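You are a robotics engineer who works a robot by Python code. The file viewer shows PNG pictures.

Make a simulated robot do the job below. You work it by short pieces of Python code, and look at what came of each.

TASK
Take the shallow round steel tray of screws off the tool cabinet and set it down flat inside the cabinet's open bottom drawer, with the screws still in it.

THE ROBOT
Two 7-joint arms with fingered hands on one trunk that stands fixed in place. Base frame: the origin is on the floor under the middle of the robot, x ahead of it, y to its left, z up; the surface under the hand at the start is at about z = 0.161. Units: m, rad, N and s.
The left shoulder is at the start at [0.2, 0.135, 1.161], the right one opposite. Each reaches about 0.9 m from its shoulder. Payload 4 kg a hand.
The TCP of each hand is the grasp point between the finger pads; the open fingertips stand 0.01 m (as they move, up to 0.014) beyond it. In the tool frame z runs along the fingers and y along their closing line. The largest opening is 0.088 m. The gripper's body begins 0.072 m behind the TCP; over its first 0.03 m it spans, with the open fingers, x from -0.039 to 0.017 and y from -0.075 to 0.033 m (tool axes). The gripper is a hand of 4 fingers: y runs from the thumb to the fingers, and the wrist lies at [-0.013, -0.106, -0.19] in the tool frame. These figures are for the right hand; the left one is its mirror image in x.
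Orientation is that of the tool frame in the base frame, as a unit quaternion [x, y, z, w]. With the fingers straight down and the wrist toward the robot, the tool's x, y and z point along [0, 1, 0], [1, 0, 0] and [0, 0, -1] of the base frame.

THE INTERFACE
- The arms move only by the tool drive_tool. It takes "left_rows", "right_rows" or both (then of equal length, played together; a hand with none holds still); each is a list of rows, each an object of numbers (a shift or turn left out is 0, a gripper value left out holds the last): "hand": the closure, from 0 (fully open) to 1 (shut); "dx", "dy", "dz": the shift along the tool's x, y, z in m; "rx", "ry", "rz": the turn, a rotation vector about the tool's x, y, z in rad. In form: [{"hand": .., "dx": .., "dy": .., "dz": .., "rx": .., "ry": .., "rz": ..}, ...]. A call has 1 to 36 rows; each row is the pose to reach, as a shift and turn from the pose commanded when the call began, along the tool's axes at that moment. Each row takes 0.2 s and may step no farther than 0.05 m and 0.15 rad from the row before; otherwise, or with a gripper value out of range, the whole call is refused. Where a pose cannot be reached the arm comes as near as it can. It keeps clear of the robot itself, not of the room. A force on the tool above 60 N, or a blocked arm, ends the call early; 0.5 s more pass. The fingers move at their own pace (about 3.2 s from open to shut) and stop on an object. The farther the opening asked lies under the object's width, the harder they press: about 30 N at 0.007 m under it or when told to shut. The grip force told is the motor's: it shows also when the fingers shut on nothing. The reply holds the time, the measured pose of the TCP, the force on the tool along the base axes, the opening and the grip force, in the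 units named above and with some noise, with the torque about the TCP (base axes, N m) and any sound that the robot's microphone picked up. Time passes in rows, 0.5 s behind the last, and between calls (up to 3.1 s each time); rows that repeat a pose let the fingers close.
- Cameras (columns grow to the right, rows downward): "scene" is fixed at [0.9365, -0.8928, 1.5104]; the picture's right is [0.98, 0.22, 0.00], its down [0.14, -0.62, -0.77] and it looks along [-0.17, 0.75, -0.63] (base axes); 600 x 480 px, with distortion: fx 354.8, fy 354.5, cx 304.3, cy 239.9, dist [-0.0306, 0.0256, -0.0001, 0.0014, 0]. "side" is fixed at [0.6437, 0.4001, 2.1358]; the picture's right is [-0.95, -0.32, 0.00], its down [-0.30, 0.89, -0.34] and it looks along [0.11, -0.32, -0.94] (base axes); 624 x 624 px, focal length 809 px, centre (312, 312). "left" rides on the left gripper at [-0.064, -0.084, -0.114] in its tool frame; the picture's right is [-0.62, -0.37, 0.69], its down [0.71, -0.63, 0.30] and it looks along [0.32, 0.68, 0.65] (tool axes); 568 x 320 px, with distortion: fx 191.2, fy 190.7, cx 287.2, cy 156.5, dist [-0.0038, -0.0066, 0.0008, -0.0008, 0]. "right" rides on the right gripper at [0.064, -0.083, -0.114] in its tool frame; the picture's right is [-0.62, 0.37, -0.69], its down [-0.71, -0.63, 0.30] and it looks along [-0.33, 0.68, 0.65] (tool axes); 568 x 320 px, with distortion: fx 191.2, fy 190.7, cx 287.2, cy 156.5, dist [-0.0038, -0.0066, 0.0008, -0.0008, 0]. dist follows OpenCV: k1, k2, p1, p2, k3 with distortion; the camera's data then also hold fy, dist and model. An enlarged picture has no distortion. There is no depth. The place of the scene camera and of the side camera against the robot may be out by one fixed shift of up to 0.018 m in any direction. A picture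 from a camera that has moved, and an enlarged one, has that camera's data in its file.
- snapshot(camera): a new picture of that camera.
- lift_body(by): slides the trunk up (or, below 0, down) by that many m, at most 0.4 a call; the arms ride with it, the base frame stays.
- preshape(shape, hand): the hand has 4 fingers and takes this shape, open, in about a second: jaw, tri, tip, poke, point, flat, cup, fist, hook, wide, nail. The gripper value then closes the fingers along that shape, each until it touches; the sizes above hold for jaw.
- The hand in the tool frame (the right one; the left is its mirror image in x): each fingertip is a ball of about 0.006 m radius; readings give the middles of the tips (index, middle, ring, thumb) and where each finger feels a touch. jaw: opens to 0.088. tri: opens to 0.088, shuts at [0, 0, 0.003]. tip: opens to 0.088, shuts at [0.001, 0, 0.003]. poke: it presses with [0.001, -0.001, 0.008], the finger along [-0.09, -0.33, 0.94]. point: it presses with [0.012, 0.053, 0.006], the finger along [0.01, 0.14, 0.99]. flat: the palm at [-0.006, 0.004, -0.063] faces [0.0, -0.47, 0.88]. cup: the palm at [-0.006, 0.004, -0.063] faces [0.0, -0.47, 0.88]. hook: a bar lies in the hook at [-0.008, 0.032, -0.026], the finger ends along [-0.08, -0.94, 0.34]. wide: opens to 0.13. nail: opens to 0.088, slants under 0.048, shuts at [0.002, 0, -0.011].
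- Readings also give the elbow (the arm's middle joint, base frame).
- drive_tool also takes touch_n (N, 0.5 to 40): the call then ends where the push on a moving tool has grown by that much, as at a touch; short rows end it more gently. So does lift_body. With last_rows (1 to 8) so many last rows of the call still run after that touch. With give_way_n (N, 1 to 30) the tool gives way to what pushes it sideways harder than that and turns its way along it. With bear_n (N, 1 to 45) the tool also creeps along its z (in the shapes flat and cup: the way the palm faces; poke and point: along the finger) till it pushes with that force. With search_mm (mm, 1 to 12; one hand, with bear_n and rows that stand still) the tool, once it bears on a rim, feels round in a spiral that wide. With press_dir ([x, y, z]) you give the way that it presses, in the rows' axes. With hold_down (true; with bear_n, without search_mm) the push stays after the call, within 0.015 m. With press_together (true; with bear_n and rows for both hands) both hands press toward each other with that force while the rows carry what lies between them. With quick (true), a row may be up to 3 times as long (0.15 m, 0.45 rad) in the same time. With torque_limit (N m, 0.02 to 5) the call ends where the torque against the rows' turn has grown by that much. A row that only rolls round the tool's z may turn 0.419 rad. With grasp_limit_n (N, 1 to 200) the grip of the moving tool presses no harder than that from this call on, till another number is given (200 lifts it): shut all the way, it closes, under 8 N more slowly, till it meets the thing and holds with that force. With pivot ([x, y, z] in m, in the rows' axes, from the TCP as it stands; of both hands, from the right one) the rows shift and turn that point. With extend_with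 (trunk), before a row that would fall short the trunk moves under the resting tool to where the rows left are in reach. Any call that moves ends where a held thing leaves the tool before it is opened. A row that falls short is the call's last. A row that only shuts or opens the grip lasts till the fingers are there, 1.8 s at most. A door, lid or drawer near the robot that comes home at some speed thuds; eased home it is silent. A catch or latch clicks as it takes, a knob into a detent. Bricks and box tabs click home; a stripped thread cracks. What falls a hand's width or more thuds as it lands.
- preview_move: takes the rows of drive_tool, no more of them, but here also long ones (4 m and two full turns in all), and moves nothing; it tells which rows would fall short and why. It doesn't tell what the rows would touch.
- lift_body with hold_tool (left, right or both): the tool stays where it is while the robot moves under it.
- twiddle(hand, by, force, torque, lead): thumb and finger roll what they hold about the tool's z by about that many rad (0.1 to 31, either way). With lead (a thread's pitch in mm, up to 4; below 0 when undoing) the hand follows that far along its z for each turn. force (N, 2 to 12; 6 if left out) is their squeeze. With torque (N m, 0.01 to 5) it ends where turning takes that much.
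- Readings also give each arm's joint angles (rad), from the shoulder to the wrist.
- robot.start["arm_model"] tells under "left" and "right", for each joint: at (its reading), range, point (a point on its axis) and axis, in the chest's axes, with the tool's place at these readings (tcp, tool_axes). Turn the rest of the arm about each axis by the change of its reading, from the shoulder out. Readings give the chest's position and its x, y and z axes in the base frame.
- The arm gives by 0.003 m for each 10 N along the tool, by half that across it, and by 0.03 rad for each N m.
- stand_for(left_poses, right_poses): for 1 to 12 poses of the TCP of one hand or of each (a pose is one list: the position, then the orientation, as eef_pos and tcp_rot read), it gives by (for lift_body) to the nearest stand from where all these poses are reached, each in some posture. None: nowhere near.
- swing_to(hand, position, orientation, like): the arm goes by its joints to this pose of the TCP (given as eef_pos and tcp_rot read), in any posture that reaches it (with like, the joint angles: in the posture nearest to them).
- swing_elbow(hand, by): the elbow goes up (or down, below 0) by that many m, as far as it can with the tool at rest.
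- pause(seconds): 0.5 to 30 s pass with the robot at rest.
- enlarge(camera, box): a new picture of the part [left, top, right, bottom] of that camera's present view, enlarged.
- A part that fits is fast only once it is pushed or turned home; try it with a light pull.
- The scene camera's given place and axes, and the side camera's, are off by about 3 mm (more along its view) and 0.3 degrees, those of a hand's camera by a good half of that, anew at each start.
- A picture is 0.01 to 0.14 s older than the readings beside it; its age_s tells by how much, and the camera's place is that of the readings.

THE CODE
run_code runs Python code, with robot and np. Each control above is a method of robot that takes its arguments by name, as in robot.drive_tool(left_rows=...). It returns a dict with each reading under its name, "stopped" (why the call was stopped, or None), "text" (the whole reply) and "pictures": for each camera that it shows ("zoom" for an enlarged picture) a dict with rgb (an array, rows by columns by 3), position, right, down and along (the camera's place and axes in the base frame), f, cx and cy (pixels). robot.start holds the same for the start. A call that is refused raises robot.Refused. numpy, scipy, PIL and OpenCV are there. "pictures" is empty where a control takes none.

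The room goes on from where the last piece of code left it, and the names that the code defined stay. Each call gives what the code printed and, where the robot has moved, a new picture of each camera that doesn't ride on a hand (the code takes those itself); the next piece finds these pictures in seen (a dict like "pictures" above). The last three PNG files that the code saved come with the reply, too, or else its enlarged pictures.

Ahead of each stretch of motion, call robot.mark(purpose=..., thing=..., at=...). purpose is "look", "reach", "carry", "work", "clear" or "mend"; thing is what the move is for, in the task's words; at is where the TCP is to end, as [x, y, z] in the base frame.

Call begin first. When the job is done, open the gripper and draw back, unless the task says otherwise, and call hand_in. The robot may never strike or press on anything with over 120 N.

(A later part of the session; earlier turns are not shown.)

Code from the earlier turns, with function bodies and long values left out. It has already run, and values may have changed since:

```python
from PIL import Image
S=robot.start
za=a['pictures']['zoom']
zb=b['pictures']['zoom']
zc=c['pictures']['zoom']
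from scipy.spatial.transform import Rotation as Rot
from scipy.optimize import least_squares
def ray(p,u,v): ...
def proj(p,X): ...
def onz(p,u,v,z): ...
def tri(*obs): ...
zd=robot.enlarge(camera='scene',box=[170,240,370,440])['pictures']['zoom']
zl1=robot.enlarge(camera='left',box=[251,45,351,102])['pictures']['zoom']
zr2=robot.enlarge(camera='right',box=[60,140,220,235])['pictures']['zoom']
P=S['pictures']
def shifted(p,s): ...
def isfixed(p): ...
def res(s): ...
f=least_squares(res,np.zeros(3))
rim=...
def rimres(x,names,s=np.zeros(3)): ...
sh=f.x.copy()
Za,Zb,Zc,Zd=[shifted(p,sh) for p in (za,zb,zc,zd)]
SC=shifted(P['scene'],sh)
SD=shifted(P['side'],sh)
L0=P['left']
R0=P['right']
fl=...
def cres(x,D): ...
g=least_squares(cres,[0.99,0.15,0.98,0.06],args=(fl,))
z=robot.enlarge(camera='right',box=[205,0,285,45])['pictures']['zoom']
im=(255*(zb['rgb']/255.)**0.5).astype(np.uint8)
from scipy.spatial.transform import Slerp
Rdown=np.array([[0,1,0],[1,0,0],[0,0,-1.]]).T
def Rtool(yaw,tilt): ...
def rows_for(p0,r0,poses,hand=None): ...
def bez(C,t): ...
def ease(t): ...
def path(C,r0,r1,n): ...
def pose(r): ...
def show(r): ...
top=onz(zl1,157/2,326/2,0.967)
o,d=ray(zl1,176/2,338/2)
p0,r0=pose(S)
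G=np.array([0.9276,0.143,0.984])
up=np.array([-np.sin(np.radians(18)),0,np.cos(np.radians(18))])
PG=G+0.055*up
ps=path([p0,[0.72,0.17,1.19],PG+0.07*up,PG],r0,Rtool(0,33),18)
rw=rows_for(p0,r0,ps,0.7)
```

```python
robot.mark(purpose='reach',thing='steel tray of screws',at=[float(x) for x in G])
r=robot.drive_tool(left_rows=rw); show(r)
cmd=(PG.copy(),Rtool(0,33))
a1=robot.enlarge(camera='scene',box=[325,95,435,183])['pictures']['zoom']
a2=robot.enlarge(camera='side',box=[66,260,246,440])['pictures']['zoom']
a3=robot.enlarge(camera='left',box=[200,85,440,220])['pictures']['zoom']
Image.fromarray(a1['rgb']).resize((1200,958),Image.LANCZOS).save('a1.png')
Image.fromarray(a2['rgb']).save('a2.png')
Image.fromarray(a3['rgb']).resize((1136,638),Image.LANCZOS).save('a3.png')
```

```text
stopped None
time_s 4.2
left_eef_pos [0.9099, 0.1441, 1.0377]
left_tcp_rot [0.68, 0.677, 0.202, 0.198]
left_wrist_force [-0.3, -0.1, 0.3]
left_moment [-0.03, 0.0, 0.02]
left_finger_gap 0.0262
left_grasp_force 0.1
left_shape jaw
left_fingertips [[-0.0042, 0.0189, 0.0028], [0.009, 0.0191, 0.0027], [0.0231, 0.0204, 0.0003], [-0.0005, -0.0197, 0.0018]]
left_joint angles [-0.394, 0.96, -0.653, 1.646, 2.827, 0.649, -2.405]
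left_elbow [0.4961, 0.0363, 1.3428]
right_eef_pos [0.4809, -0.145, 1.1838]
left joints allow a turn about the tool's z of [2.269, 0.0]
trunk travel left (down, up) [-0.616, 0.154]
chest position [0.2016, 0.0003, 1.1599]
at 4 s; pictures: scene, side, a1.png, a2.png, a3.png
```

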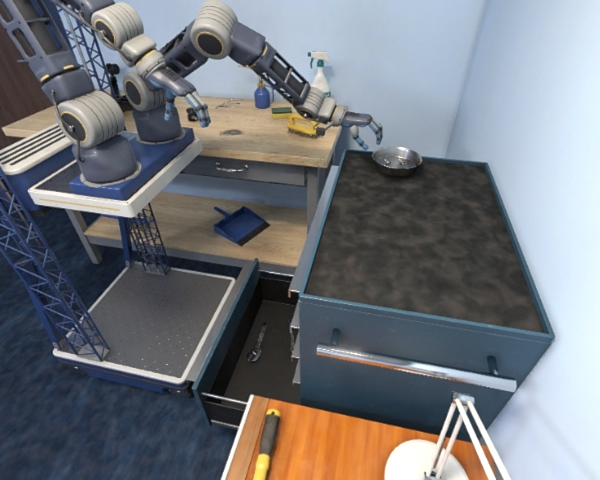

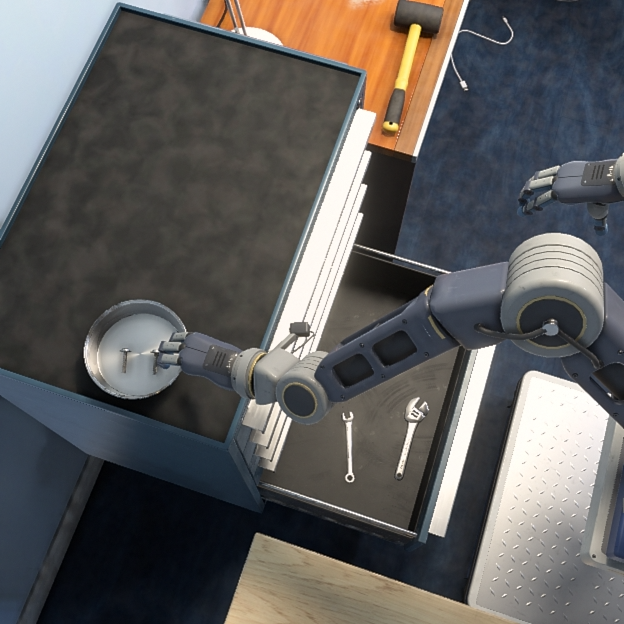

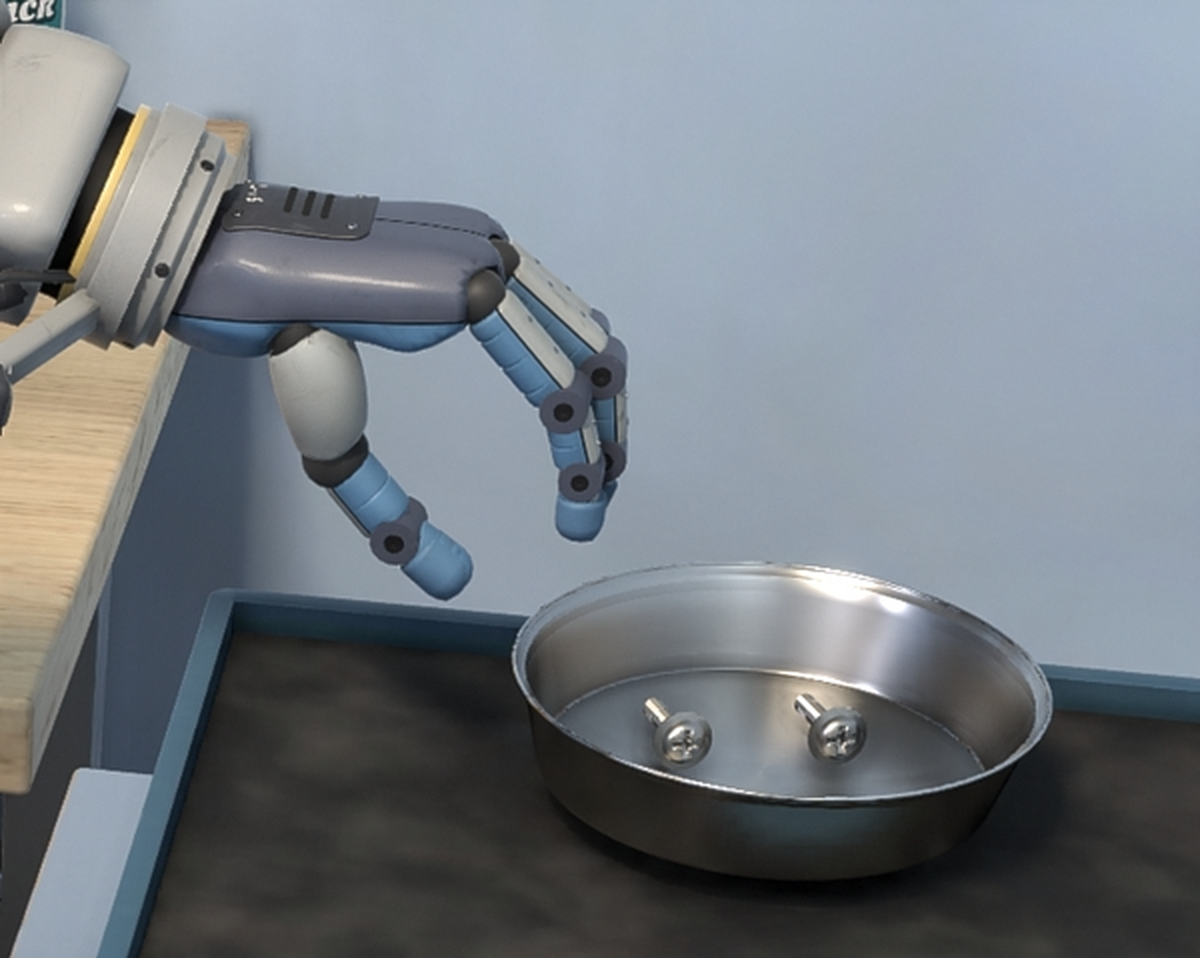

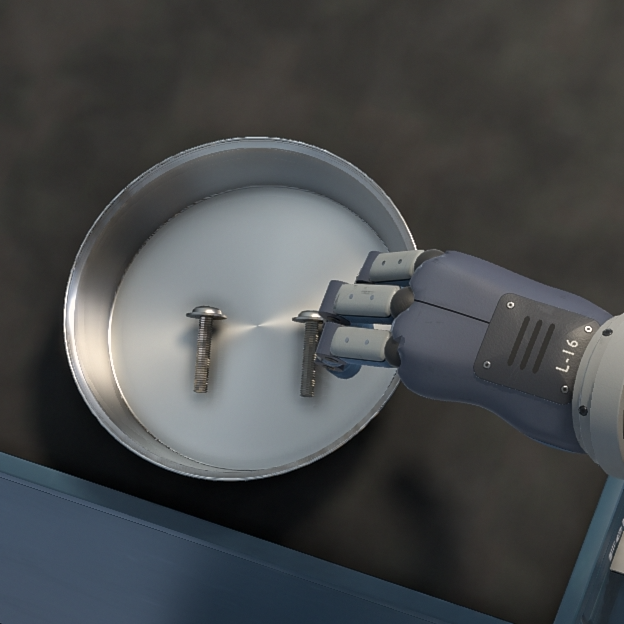

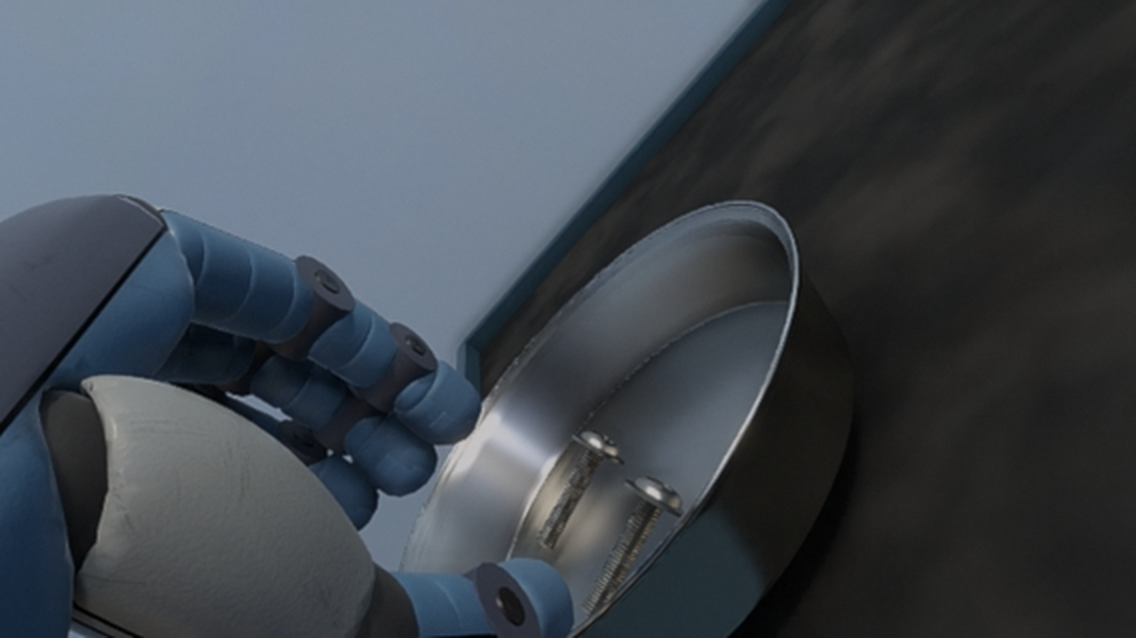

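```python
A1=shifted(a1,sh);A2=shifted(a2,sh)
p,R=pose(r); tips=p+R.apply(r['left_fingertips']); print(tips)
print('scene',proj(A1,tips)*2,'side',proj(A2,tips),'hand',proj(a3,tips)*2,sep='\n')
rimD={'Za':rim['za'],'Zb':rim['zb'],'zl1':rim['zl1'],'a3':[(x/2,y/2) for x,y in [(740,201),(782,217),(799,270),(785,345),(752,425),(705,500),(650,565),(590,620),(420,520),(500,380),(560,310),(620,255),(680,216)]]}
for names in (['zl1','a3'],['Za','a3'],['Za','Zb','zl1','a3']):
    g=least_squares(cres,[0.99,0.15,1.0,0.075],args=({n:rimD[n] for n in names},));print(names,g.x,np.std(g.fun))
print(tri((a3,598/2,446/2),(Za,265,312)),tri((a3,655/2,495/2),(Za,401,317)))
print(tri((Zb,312,255),(Za,265,312)),tri((Zb,227,257),(Za,401,317)))
def ony(pp,u,v,y):
    o,d=ray(pp,u,v); return o+d*(y-o[1])/d[1]
for n,(u,v),(u2,v2) in (('idx pip',(563,411),(328,281)),('idx dip',(579,483),(414,348)),('thumb ip',(394,543),(510,604))):
    X,e=tri((A1,u/2,v/2),(a3,u2/2,v2/2)); print(n,X,e,R.inv().apply(X-p))
print(robot.preview_move(left_rows=rows_for(*cmd,[(G,Rtool(0,33)),(G+[0,0,0.06],Rtool(0,33)),([0.75,0.0,1.05],Rtool(-40,33)),([0.65,-0.17,1.0],Rtool(-80,33)),([0.65,-0.17,0.79],Rtool(-80,33))]))['text'])
```

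```text
[[0.9273 0.1398 1.0456]
 [0.9274 0.153  1.0459]
 [0.9273 0.1671 1.0487]
 [0.8943 0.1437 1.0255]]
scene
[[554.2345 517.3797]
 [557.8715 497.2227]
 [561.6498 467.5489]
 [429.0636 568.0425]]
side
[[383.2977 306.31  ]
 [370.6402 335.9461]
 [356.7434 366.321 ]
 [463.0859 354.2682]]
hand
[[452.9234 423.3763]
 [408.2931 469.4818]
 [352.7252 509.903 ]
 [531.2763 607.8527]]
['zl1', 'a3'] [0.9912 0.1482 1.0028 0.0755] 0.0010918226127529954
['Za', 'a3'] [0.9936 0.1467 1.0023 0.0751] 0.0009030101679950414
['Za', 'Zb', 'zl1', 'a3'] [0.9945 0.1476 1.0014 0.0755] 0.0013499940757302773
(array([1.0136, 0.1518, 0.983 ]), [0.0011425960484756903, 0.0011425960484756903]) (array([0.9702, 0.1393, 0.9833]), [0.0011672972078079638, 0.0011672972078079248])
(array([1.0147, 0.1508, 0.9831]), [0.0004764997930145477, 0.0004764997930152418]) (array([0.9714, 0.1383, 0.9834]), [0.0004978013959134407, 0.0004978013959131482])
idx pip [0.9259 0.1316 1.08  ] [0.0004186270858497062, 0.0004186270858497671] [-0.0122  0.0364 -0.0269]
idx dip [0.9328 0.1343 1.059 ] [0.0004890685572834855, 0.0004890685572834385] [-0.0096  0.0309 -0.0055]
thumb ip [0.884  0.1395 1.034 ] [3.475627347438607e-05, 3.475627347396047e-05] [-0.0047 -0.0238 -0.0109]
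every row is in reach
left fingertips at the last pose, as now bent (base frame): [[0.647, -0.187, 0.798], [0.661, -0.185, 0.798], [0.674, -0.182, 0.801], [0.646, -0.154, 0.777]]
at 4 s; pictures: scene, side
```

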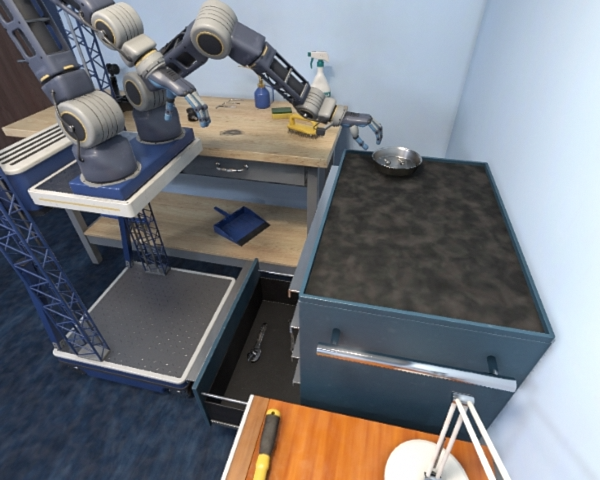

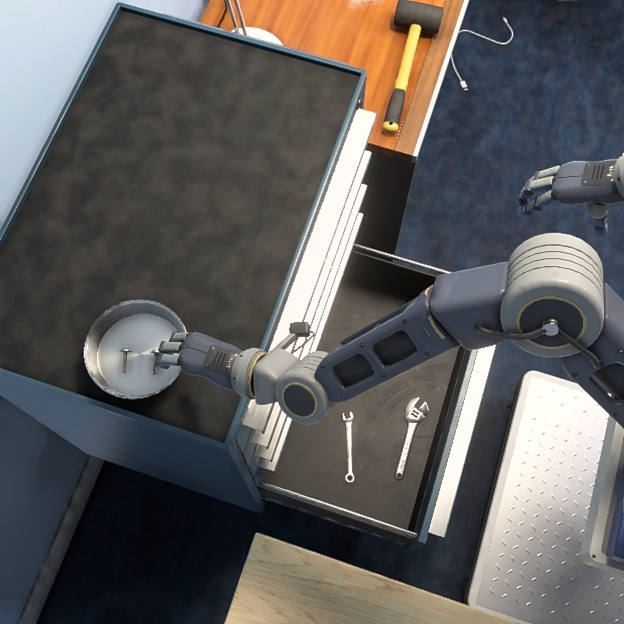

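```python
G=np.array([0.9235,0.143,0.985]); RG=Rtool(0,39)
ps=path([cmd[0],G+0.03*up,G],cmd[1],RG,7)
rw=rows_for(*cmd,ps)
t=robot.preview_move(left_rows=rw+rows_for(*cmd,[(G+[0,0,0.06],RG),([0.75,0.0,1.05],Rtool(-40,39)),([0.65,-0.17,1.0],Rtool(-80,39)),([0.65,-0.17,0.79],Rtool(-80,39))]))['text'];print(t)
if t.startswith('every row'):
    robot.mark(purpose='reach',thing='steel tray of screws',at=[float(x) for x in G])
    r=robot.drive_tool(left_rows=rw,touch_n=5); show(r)
    if r['stopped'] is None:
        cmd=(G.copy(),RG)
        r=robot.drive_tool(left_rows=[{'hand':1.0}]); show(r)
def views(b1=[325,95,435,183],b2=[66,260,246,440],b3=[200,70,480,228]):
    global a1,a2,a3,A1,A2
    a1=robot.enlarge(camera='scene',box=b1)['pictures']['zoom']
    a2=robot.enlarge(camera='side',box=b2)['pictures']['zoom']
    a3=robot.enlarge(camera='left',box=b3)['pictures']['zoom']
    A1=shifted(a1,sh);A2=shifted(a2,sh)
    Image.fromarray(a1['rgb']).resize((1200,958),Image.LANCZOS).save('a1.png')
    Image.fromarray(a2['rgb']).save('a2.png')
    Image.fromarray(a3['rgb']).resize((1136,638),Image.LANCZOS).save('a3.png')
sh=sh+np.array([-0.003,0,0.001])
views()
```

```text
left hand would fall short: row 4, 5, 6, 7, 8 (row 4: joint 5 at its end (1 is at the shoulder); short by 0.012 m and 0.017 rad; another posture of the arm reaches the last pose; with extend_with the robot looks for a place from which the rows are in reach)
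left fingertips at the last pose, as now bent (base frame): [[0.647, -0.186, 0.8], [0.66, -0.184, 0.8], [0.674, -0.18, 0.803], [0.646, -0.155, 0.776]]
at 4 s; pictures: scene, side, a1.png, a2.png, a3.png
```

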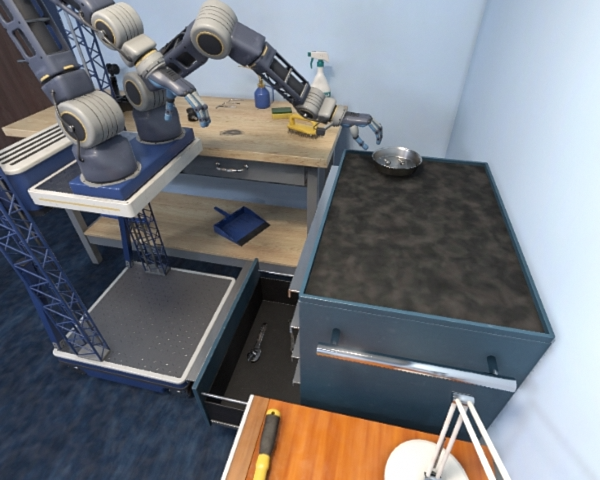

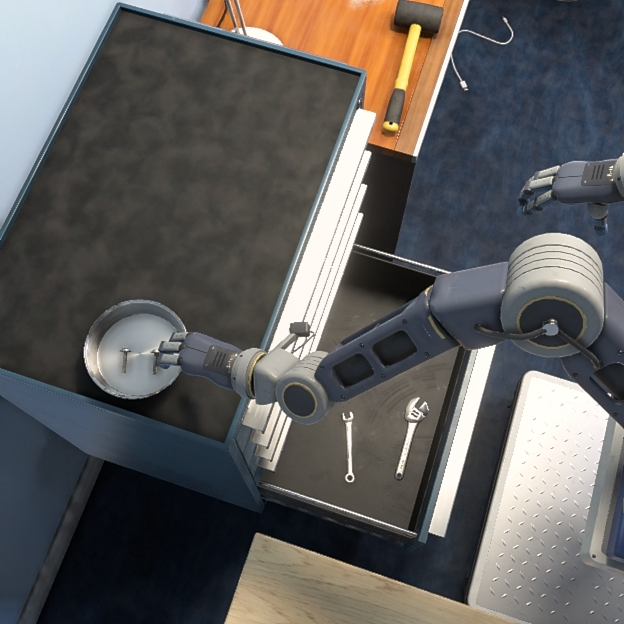

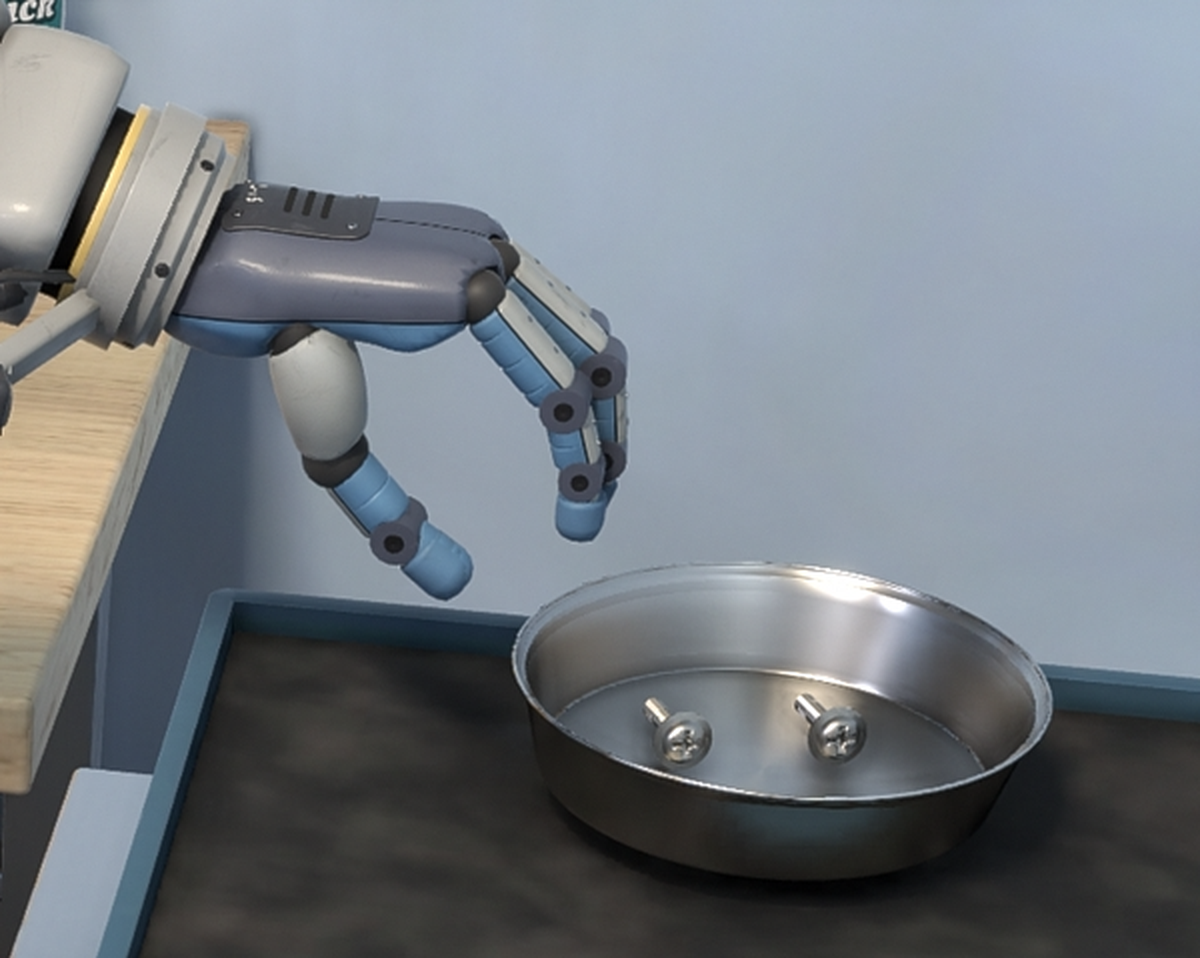

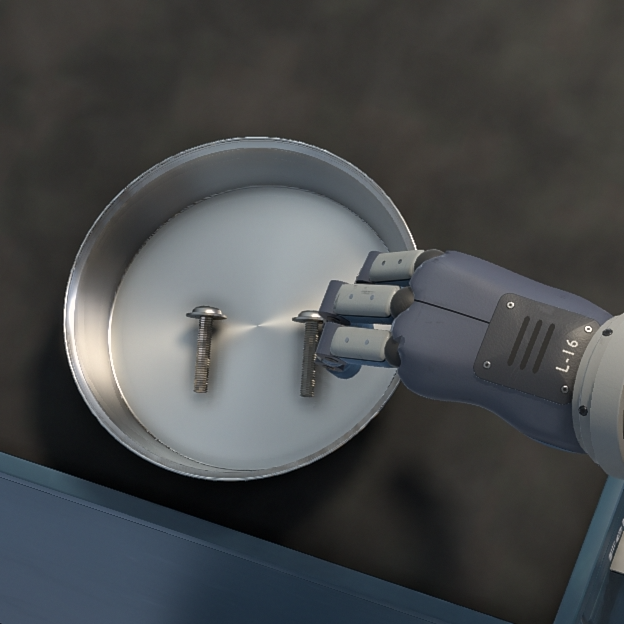

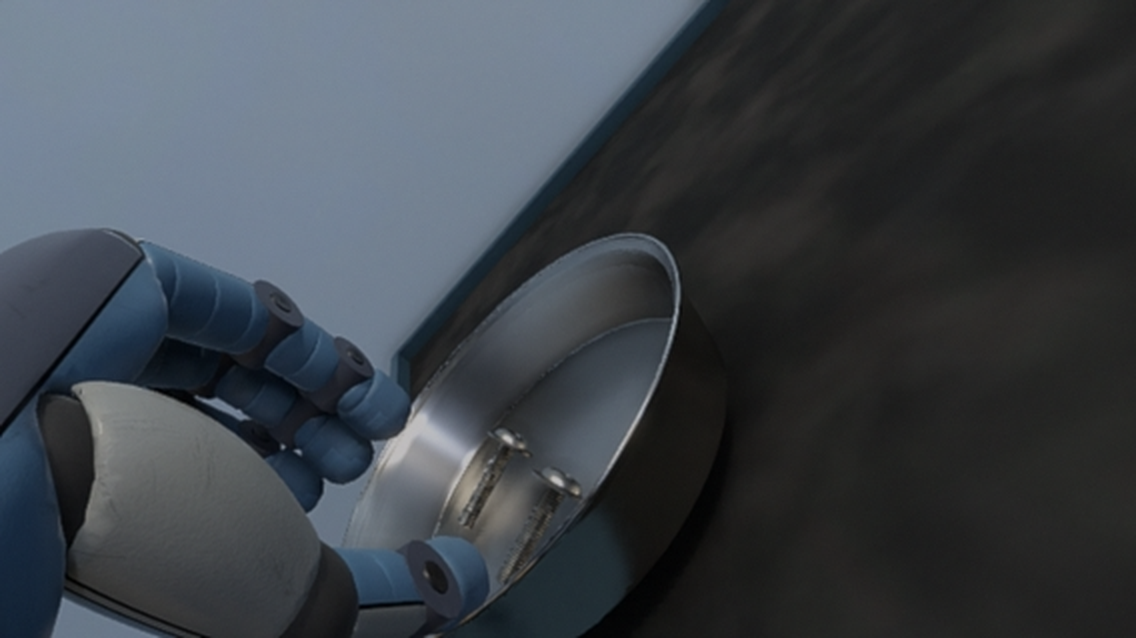

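```python
TC=np.array([0.9915,0.148])
def grasp(yaw,tilt):
    d=Rot.from_euler('z',yaw,degrees=True).apply([-0.068,-0.005,0])
    return np.array([TC[0],TC[1],0.985])+d,Rtool(yaw,tilt)
for yaw in(-8,-12,-16,-20,-25):
    Gy,Ry=grasp(yaw,39); upy=Rot.from_euler('z',yaw,degrees=True).apply(up)
    ps=path([cmd[0],Gy+0.045*upy,Gy+0.025*upy,Gy],cmd[1],Ry,8)
    print(yaw,Gy,robot.preview_move(left_rows=rows_for(*cmd,ps+[(Gy+[0,0,0.06],Ry)]))['text'].split('\n')[0])
```

```text
-8 [0.9235 0.1525 0.985 ] every row is in reach
-12 [0.9239 0.1572 0.985 ] every row is in reach
-16 [0.9248 0.1619 0.985 ] every row is in reach
-20 [0.9259 0.1666 0.985 ] every row is in reach
-25 [0.9278 0.1722 0.985 ] every row is in reach
at 4 s; pictures: scene, side
```

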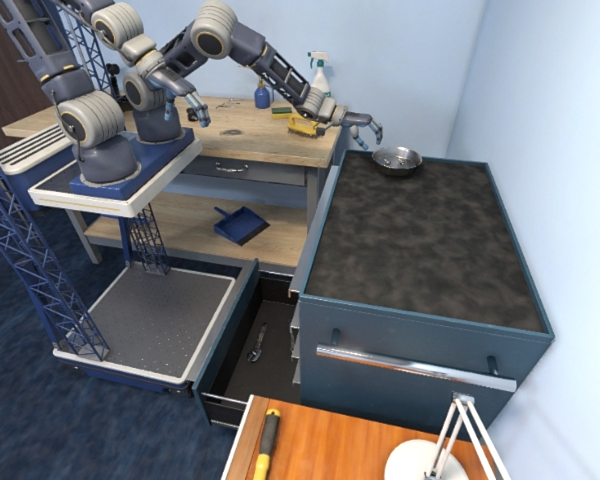

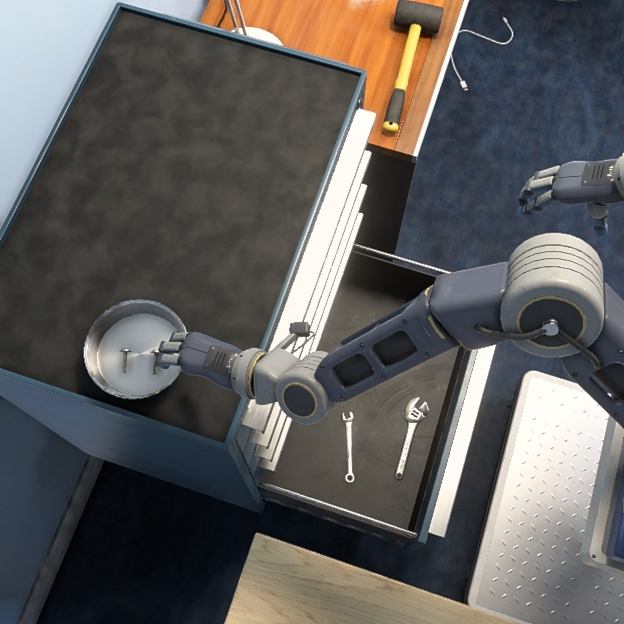

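```python
YG=-14
G,RG=grasp(YG,39); upy=Rot.from_euler('z',YG,degrees=True).apply(up)
ps=path([cmd[0],G+0.045*upy,G+0.025*upy,G],cmd[1],RG,8)
robot.mark(purpose='reach',thing='steel tray of screws',at=[float(x) for x in G])
r=robot.drive_tool(left_rows=rows_for(*cmd,ps),touch_n=5); show(r)
if r['stopped'] is None:
    cmd=(G.copy(),RG)
    r=robot.drive_tool(left_rows=[{'hand':1.0}]); show(r)
views()
```

```text
stopped None
time_s 7.8
left_eef_pos [0.9232, 0.1616, 0.9851]
left_tcp_rot [0.744, 0.579, 0.205, 0.265]
left_wrist_force [0.2, 0.0, 0.2]
left_moment [-0.03, 0.01, 0.0]
left_finger_gap 0.0262
left_grasp_force 0.1
left_shape jaw
left_fingertips [[-0.0042, 0.0189, 0.0028], [0.009, 0.0191, 0.0027], [0.0231, 0.0204, 0.0003], [-0.0005, -0.0197, 0.0018]]
left_joint angles [-0.218, 1.14, -0.597, 1.522, 2.683, 1.004, -2.395]
left_elbow [0.5373, 0.0813, 1.2844]
right_eef_pos [0.4809, -0.1449, 1.1838]
left joints allow a turn about the tool's z of [1.92, -0.175]
trunk travel left (down, up) [-0.616, 0.154]
chest position [0.2016, 0.0004, 1.1599]
stopped None
time_s 9.5
left_eef_pos [0.9235, 0.1612, 0.9852]
left_tcp_rot [0.744, 0.579, 0.204, 0.264]
left_wrist_force [1.9, -0.1, -0.2]
left_mean force [0.64, -0.42, 0.44]
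left_moment [0.07, 0.09, 0.02]
left_finger_gap 0.0
left_grasp_force 20.6
left_shape jaw
left_fingertips [[-0.0061, 0.0037, 0.0032], [0.0078, 0.0055, 0.0035], [0.0232, 0.0078, 0.0], [-0.0004, -0.0058, 0.0023]]
left_touch [[-0.0079, 0.001, 0.0033], [0.0084, 0.0005, 0.002], [0.0229, 0.0048, -0.0015], [-0.0016, -0.0025, 0.0032]]
left_joint angles [-0.218, 1.138, -0.597, 1.52, 2.677, 1.0, -2.393]
left_elbow [0.5375, 0.0811, 1.2837]
right_eef_pos [0.4809, -0.145, 1.1838]
left joints allow a turn about the tool's z of [1.92, -0.175]
trunk travel left (down, up) [-0.616, 0.154]
chest position [0.2017, 0.0004, 1.1599]
at 9 s; pictures: scene, side, a1.png, a2.png, a3.png
```

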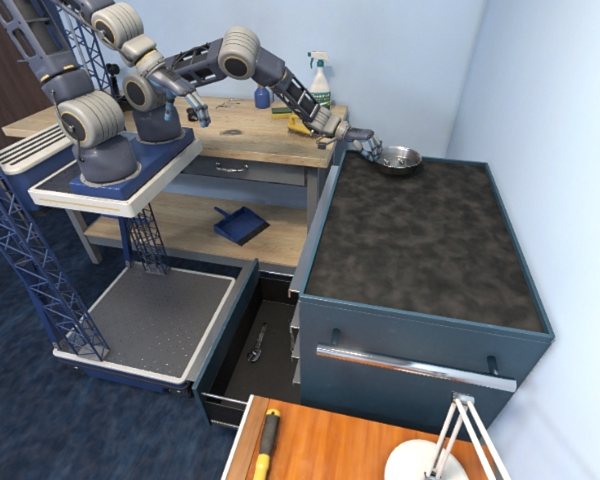

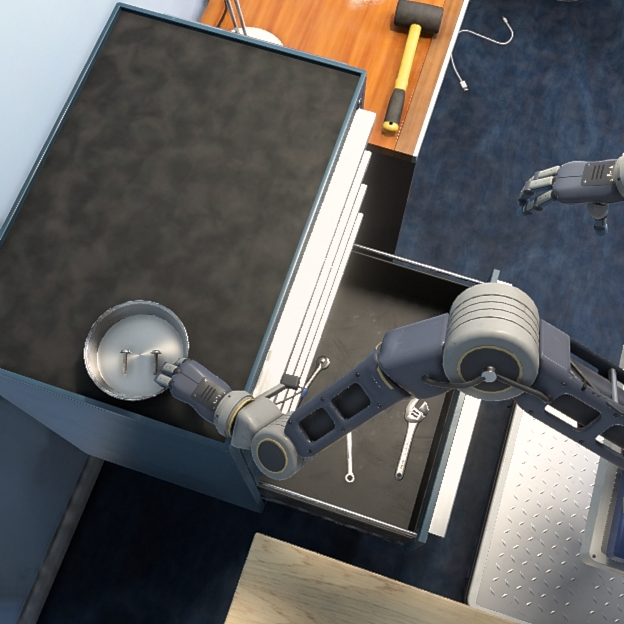

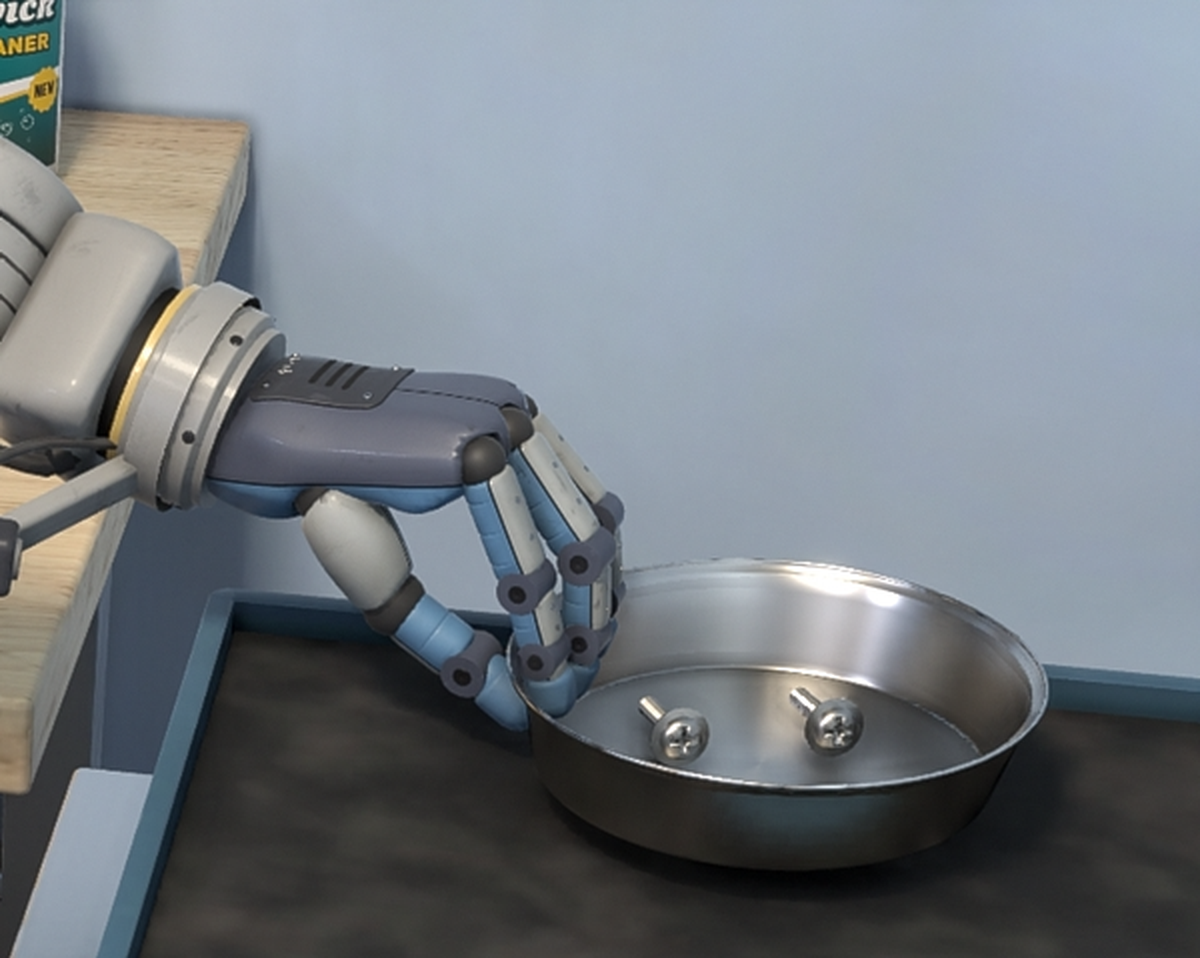

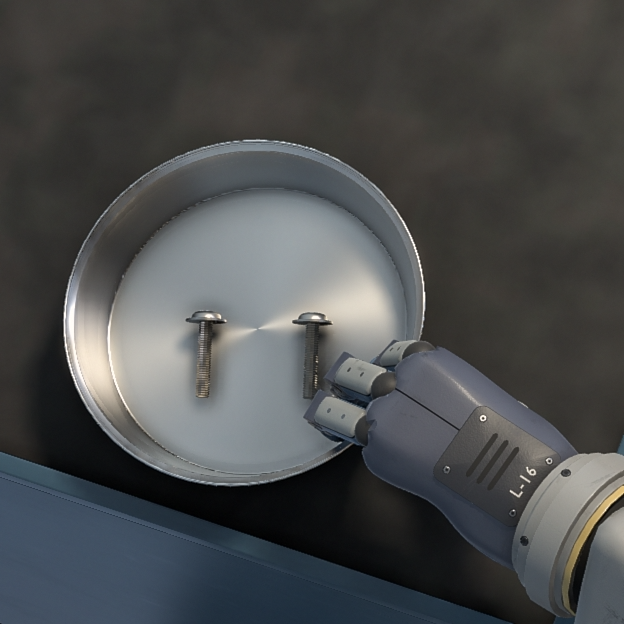

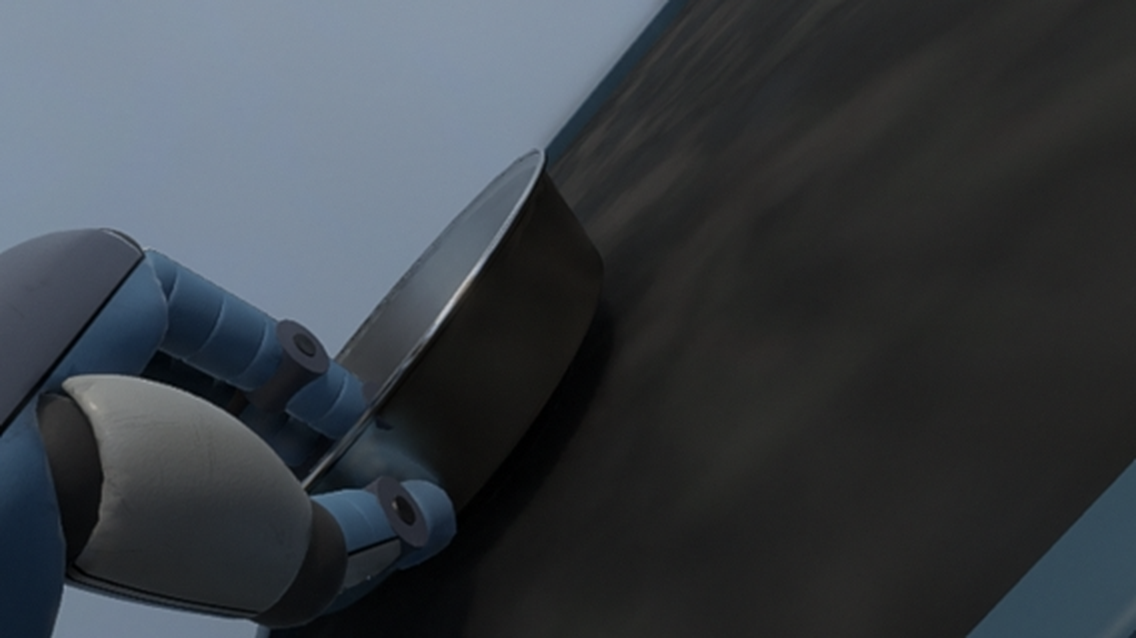

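```python
robot.mark(purpose='carry',thing='steel tray of screws',at=[float(G[0]),float(G[1]),float(G[2]+0.04)])
ps=[(G+[0,0,h],RG) for h in (0.003,0.008,0.013,0.018,0.023,0.028,0.034,0.04)]
r=robot.drive_tool(left_rows=rows_for(*cmd,ps),touch_n=12); show(r)
if r['stopped'] is None: cmd=ps[-1]
print(r['text'][-400:])
views()
```

```text
stopped None
time_s 11.7
left_eef_pos [0.9231, 0.1606, 1.0248]
left_tcp_rot [0.744, 0.58, 0.202, 0.262]
left_wrist_force [0.2, 0.2, -2.6]
left_moment [-0.02, 0.2, 0.04]
left_finger_gap 0.0
left_grasp_force 30.0
left_shape jaw
left_fingertips [[-0.0048, 0.005, 0.0027], [0.0098, 0.0033, 0.0037], [0.0229, 0.0048, -0.0005], [-0.002, -0.0062, 0.0011]]
left_touch [[-0.0062, 0.002, 0.0016], [0.0094, 0.0001, 0.0024], [0.0219, -0.0002, -0.0019], [-0.0023, -0.0026, 0.0015]]
left_joint angles [-0.229, 1.054, -0.616, 1.546, 2.611, 0.962, -2.346]
left_elbow [0.5259, 0.0825, 1.3165]
right_eef_pos [0.4809, -0.1449, 1.1838]
left joints allow a turn about the tool's z of [1.92, -0.349]
trunk travel left (down, up) [-0.616, 0.154]
chest position [0.2017, 0.0004, 1.1598]
9, 0.0502, 0.003], [-0.0228, 0.0498, -0.0009], [0.0, -0.0507, 0.0012]]
right_joint angles: [0.14, -0.442, 0.007, 2.534, 0.204, 0.415, -0.29]
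right_elbow: [0.0811, -0.1169, 1.5039]
left joints allow a turn about the tool's z of: [1.92, -0.349]
trunk travel left (down, up): [-0.616, 0.154]
chest position: [0.2017, 0.0004, 1.1598]
chest axes: [[1.0, 0.0, -0.0015], [0.0, 1.0, 0.0], [0.0015, 0.0, 1.0]]
at 12 s; pictures: scene, side, a1.png, a2.png, a3.png
```

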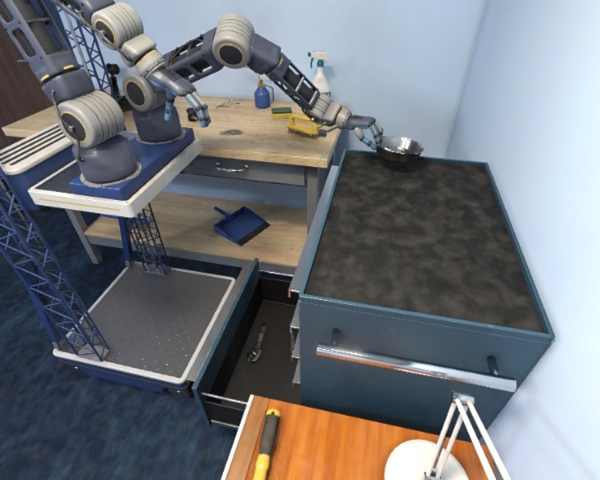

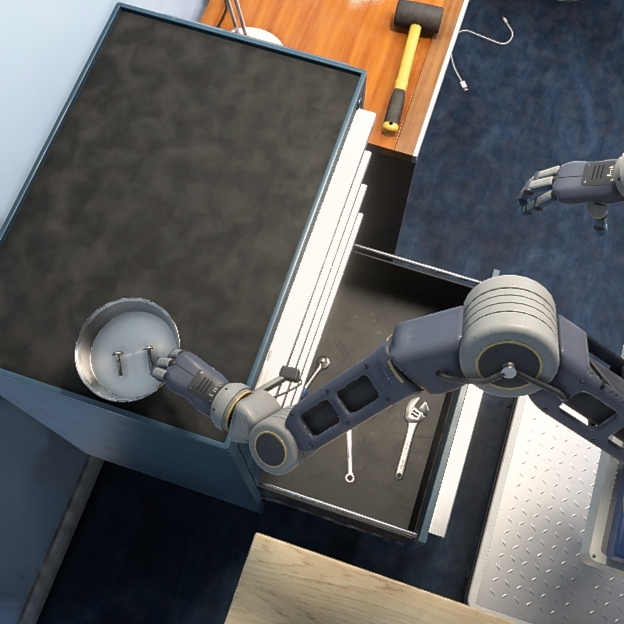

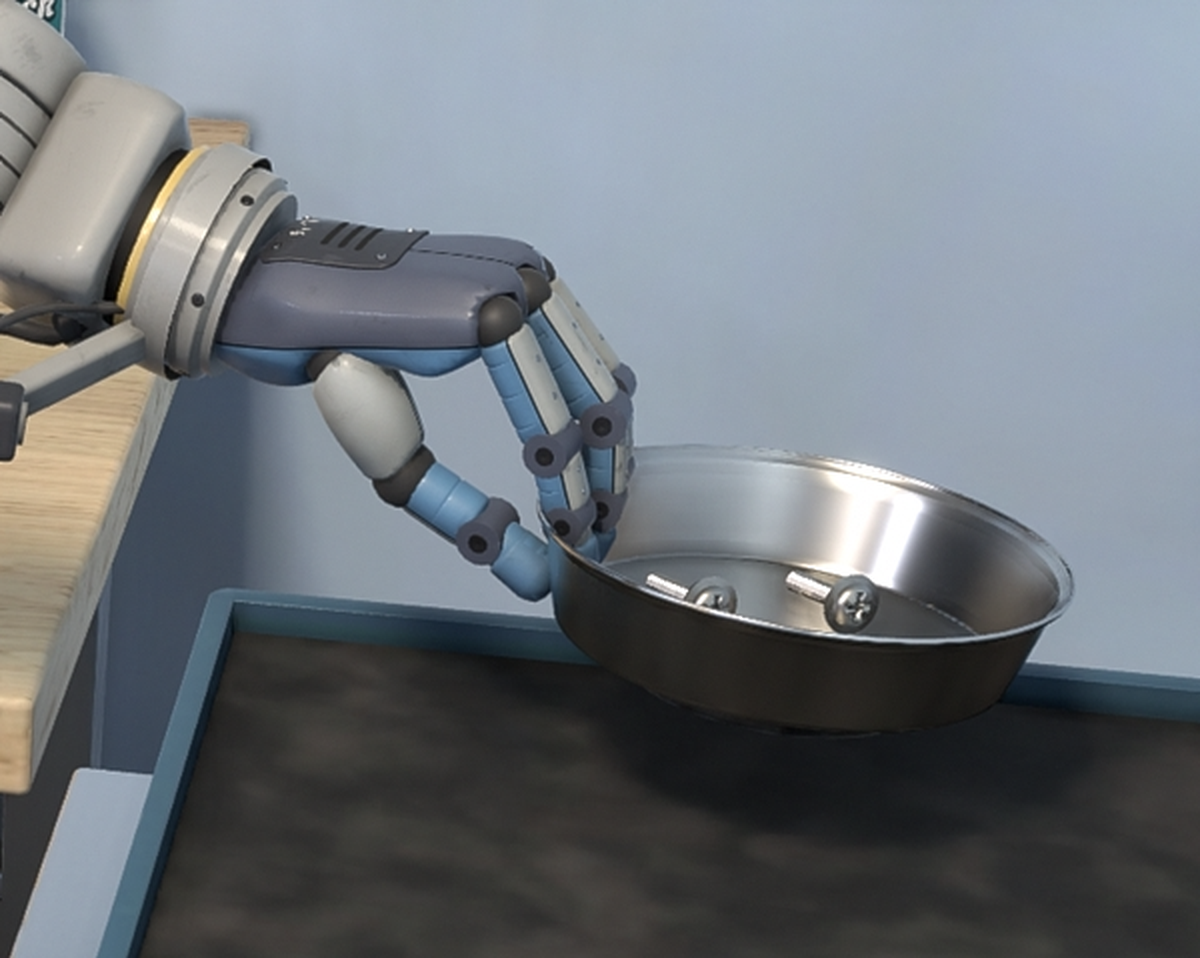

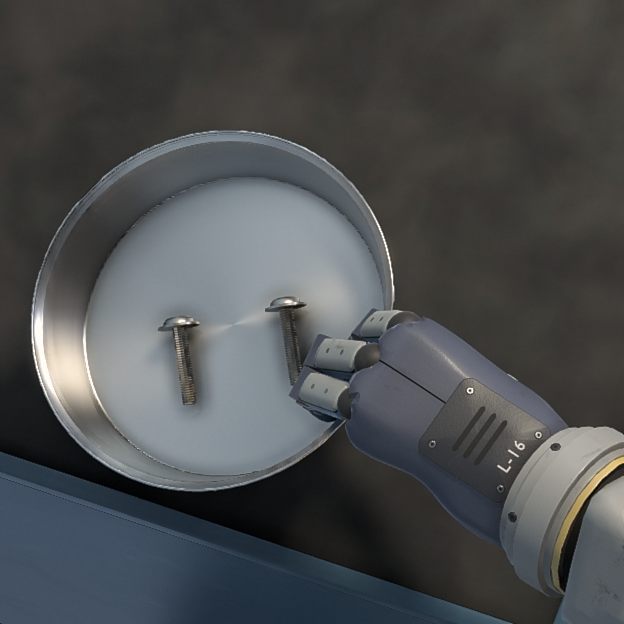

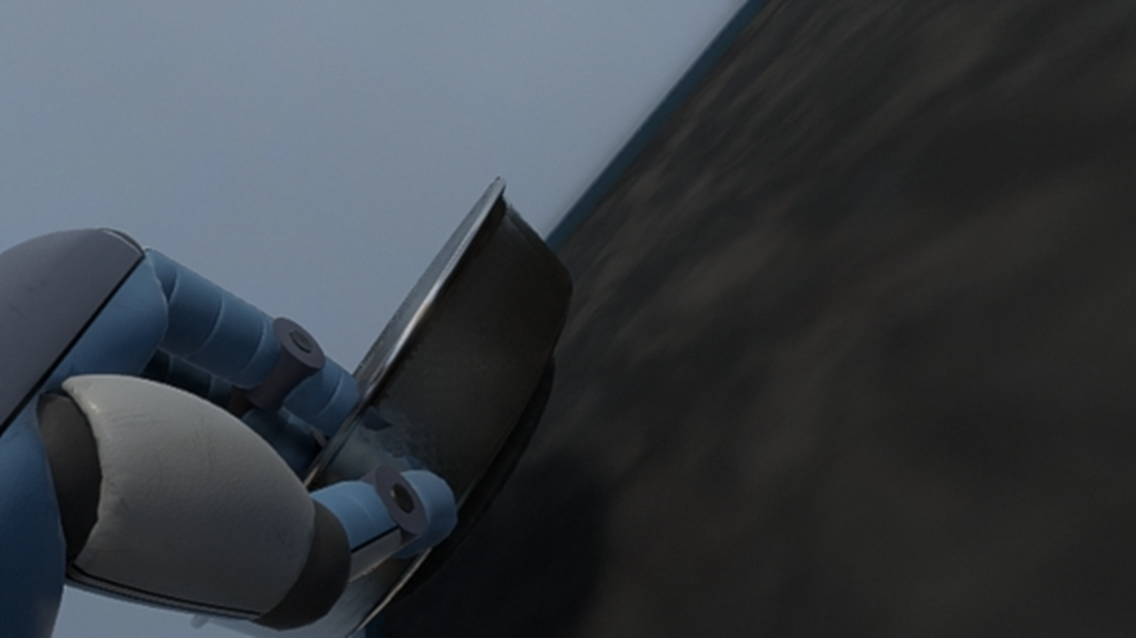

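```python
def fit_rim(obs,x0,rad=0.0753):
    def rs(x):
        c=x[:3];n=np.array([x[3],x[4],1.]);n/=np.linalg.norm(n);out=[]
        for pp,uv in obs:
            for u,v in uv:
                o,d=ray(pp,u,v);X=o+d*((c-o)@n)/(d@n);out.append((np.linalg.norm(X-c)-rad)*abs(d@n)**0.5)
        return np.array(out)
    g=least_squares(rs,list(x0)+[0,0]);n=np.array([g.x[3],g.x[4],1.]);n/=np.linalg.norm(n)
    return g.x[:3],n,np.std(g.fun)
H=lambda L:[(x/2,y/2) for x,y in L]
print('rest',fit_rim([(shifted(za,sh),rim['za']),(shifted(zb,sh),rim['zb'])],[0.99,0.15,1.0]))
c,n,e=fit_rim([(A1,H([(640,446),(720,444),(820,453),(920,477),(1010,515),(1060,555),(1074,587),(1055,618),(1000,636),(900,645),(800,638),(700,617),(620,586),(565,550),(540,515)])),
 (A2,[(228,130),(290,141),(350,180),(385,235),(395,290),(320,437),(270,474),(195,491),(120,474),(60,420),(32,335),(50,250),(100,180),(160,142)])],[0.99,0.15,1.04])
print(c,n,np.degrees(np.arccos(n[2])),e)
p,R=pose(r); c_t=R.inv().apply(c-p); n_t=R.inv().apply(n); print(c_t,n_t)
print('in yaw frame',Rot.from_euler('z',-YG,degrees=True).apply(n),Rot.from_euler('z',-YG,degrees=True).apply(c-p))
a3_lift=a3
```

```text
rest (array([0.9916, 0.1469, 1.0026]), array([ 0.0001, -0.0012,  1.    ]), np.float64(0.0007128817952580818))
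[0.9925 0.1595 1.0383] [0.0654 0.0694 0.9954] 5.472142591063699 0.0006712726984213861
[0.0159 0.0612 0.0316] [ 0.08    0.6581 -0.7487]
in yaw frame [0.0467 0.0832 0.9954] [0.0676 0.0158 0.0135]
at 12 s; pictures: none, as the robot has not moved
```

```python
def level(Rn,n_t):
    nb=Rn.apply(n_t);ax=np.cross(nb,[0,0,1.]);return Rot.from_rotvec(ax/np.linalg.norm(ax)*np.arccos(nb[2]))*Rn
RF=level(Rtool(-85,39),n_t)
T=np.array([0.655,-0.245]); off=RF.apply(c_t); PF=np.array([T[0]-off[0],T[1]-off[1],0.86]); print(PF,off)
W=np.array([0.013,-0.106,-0.19]);CAM=np.array([-0.064,-0.084,-0.114])
C=[cmd[0],[0.87,0.15,1.07],[0.64,-0.04,1.09],[PF[0],PF[1],1.04],PF]
N=30; s=Slerp([0,1],Rot.concatenate([cmd[1],RF]))
def sm(t): t=np.clip(t,0,1); return 0.5*t+0.5*ease(t) if False else ease(t)
ps=[(bez(C,sm(i/N)),s(float(sm(i/(0.8*N))))) for i in range(1,N+1)]
for p_,R_ in ps[1::2]:
    print(p_,'tray',p_+R_.apply(c_t),'tilt %.1f'%np.degrees(np.arccos(min(1,R_.apply(n_t)[2]))),'wrist',p_+R_.apply(W),'cam',p_+R_.apply(CAM))
print(max(np.linalg.norm(a[0]-b[0]) for a,b in zip(ps[1:],ps[:-1])),max((a[1].inv()*b[1]).magnitude() for a,b in zip(ps[1:],ps[:-1])))
print(robot.preview_move(left_rows=rows_for(*cmd,ps+[(PF-[0,0,0.04],RF),(PF-[0,0,0.085],RF)]))['text'])
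```

```text
[ 0.6346 -0.1798  0.86  ] [ 0.0204 -0.0652  0.0179]
[0.9218 0.1591 1.0269] tray [0.991  0.1567 1.041 ] tilt 5.1 wrist [0.7302 0.2245 1.1076] cam [0.7727 0.1332 1.0624]
[0.9131 0.156  1.0325] tray [0.9819 0.1494 1.0468] tilt 4.8 wrist [0.7255 0.2331 1.1124] cam [0.7625 0.1394 1.0673]
[0.8953 0.1469 1.0407] tray [0.9631 0.1335 1.0555] tilt 4.5 wrist [0.7156 0.2419 1.1193] cam [0.7436 0.1451 1.0743]
[0.8663 0.1277 1.0498] tray [0.9317 0.1058 1.0653] tilt 4.0 wrist [0.6995 0.2448 1.1271] cam [0.7153 0.1453 1.082 ]
[0.8267 0.0962 1.0578] tray [0.8879 0.0648 1.0738] tilt 3.4 wrist [0.6783 0.2367 1.1336] cam [0.6796 0.136  1.0884]
[0.7806 0.0532 1.0616] tray [0.8358 0.0123 1.0783] tilt 2.7 wrist [0.6557 0.2154 1.1363] cam [0.6414 0.1159 1.0907]
[0.7345 0.0026 1.0588] tray [ 0.7823 -0.0466  1.0759] tilt 2.0 wrist [0.6361 0.1825 1.1326] cam [0.6068 0.0866 1.0864]
[ 0.6949 -0.0495  1.0469] tray [ 0.7346 -0.1052  1.0645] tilt 1.4 wrist [0.6235 0.143  1.1203] cam [0.5807 0.0526 1.0735]
[ 0.6658 -0.0964  1.0253] tray [ 0.6979 -0.1568  1.0431] tilt 0.8 wrist [0.6189 0.1034 1.0986] cam [0.5654 0.0193 1.0511]
[ 0.6479 -0.1335  0.9949] tray [ 0.6738 -0.1968  1.0128] tilt 0.4 wrist [0.6203 0.0699 1.0683] cam [ 0.5592 -0.0085  1.0202]
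[ 0.639  -0.1585  0.9588] tray [ 0.6608 -0.2233  0.9767] tilt 0.1 wrist [0.6237 0.0461 1.0323] cam [ 0.558  -0.0283  0.9839]
[ 0.6356 -0.1724  0.9218] tray [ 0.656  -0.2377  0.9397] tilt 0.0 wrist [0.6245 0.0324 0.9954] cam [ 0.5574 -0.0405  0.9468]
[ 0.6347 -0.1782  0.8897] tray [ 0.6551 -0.2435  0.9076] tilt 0.0 wrist [0.6236 0.0267 0.9632] cam [ 0.5565 -0.0463  0.9146]
[ 0.6346 -0.1797  0.8678] tray [ 0.655  -0.2449  0.8856] tilt 0.0 wrist [0.6235 0.0252 0.9413] cam [ 0.5564 -0.0477  0.8927]
[ 0.6346 -0.1798  0.86  ] tray [ 0.655  -0.245   0.8779] tilt 0.0 wrist [0.6235 0.0251 0.9335] cam [ 0.5563 -0.0478  0.8849]
0.03446822095798459 0.08105676291902737
every row is in reach
left fingertips at the last pose, as now bent (base frame): [[0.629, -0.185, 0.776], [0.644, -0.182, 0.776], [0.656, -0.179, 0.78], [0.631, -0.176, 0.771]]
at 12 s; pictures: scene, side
```

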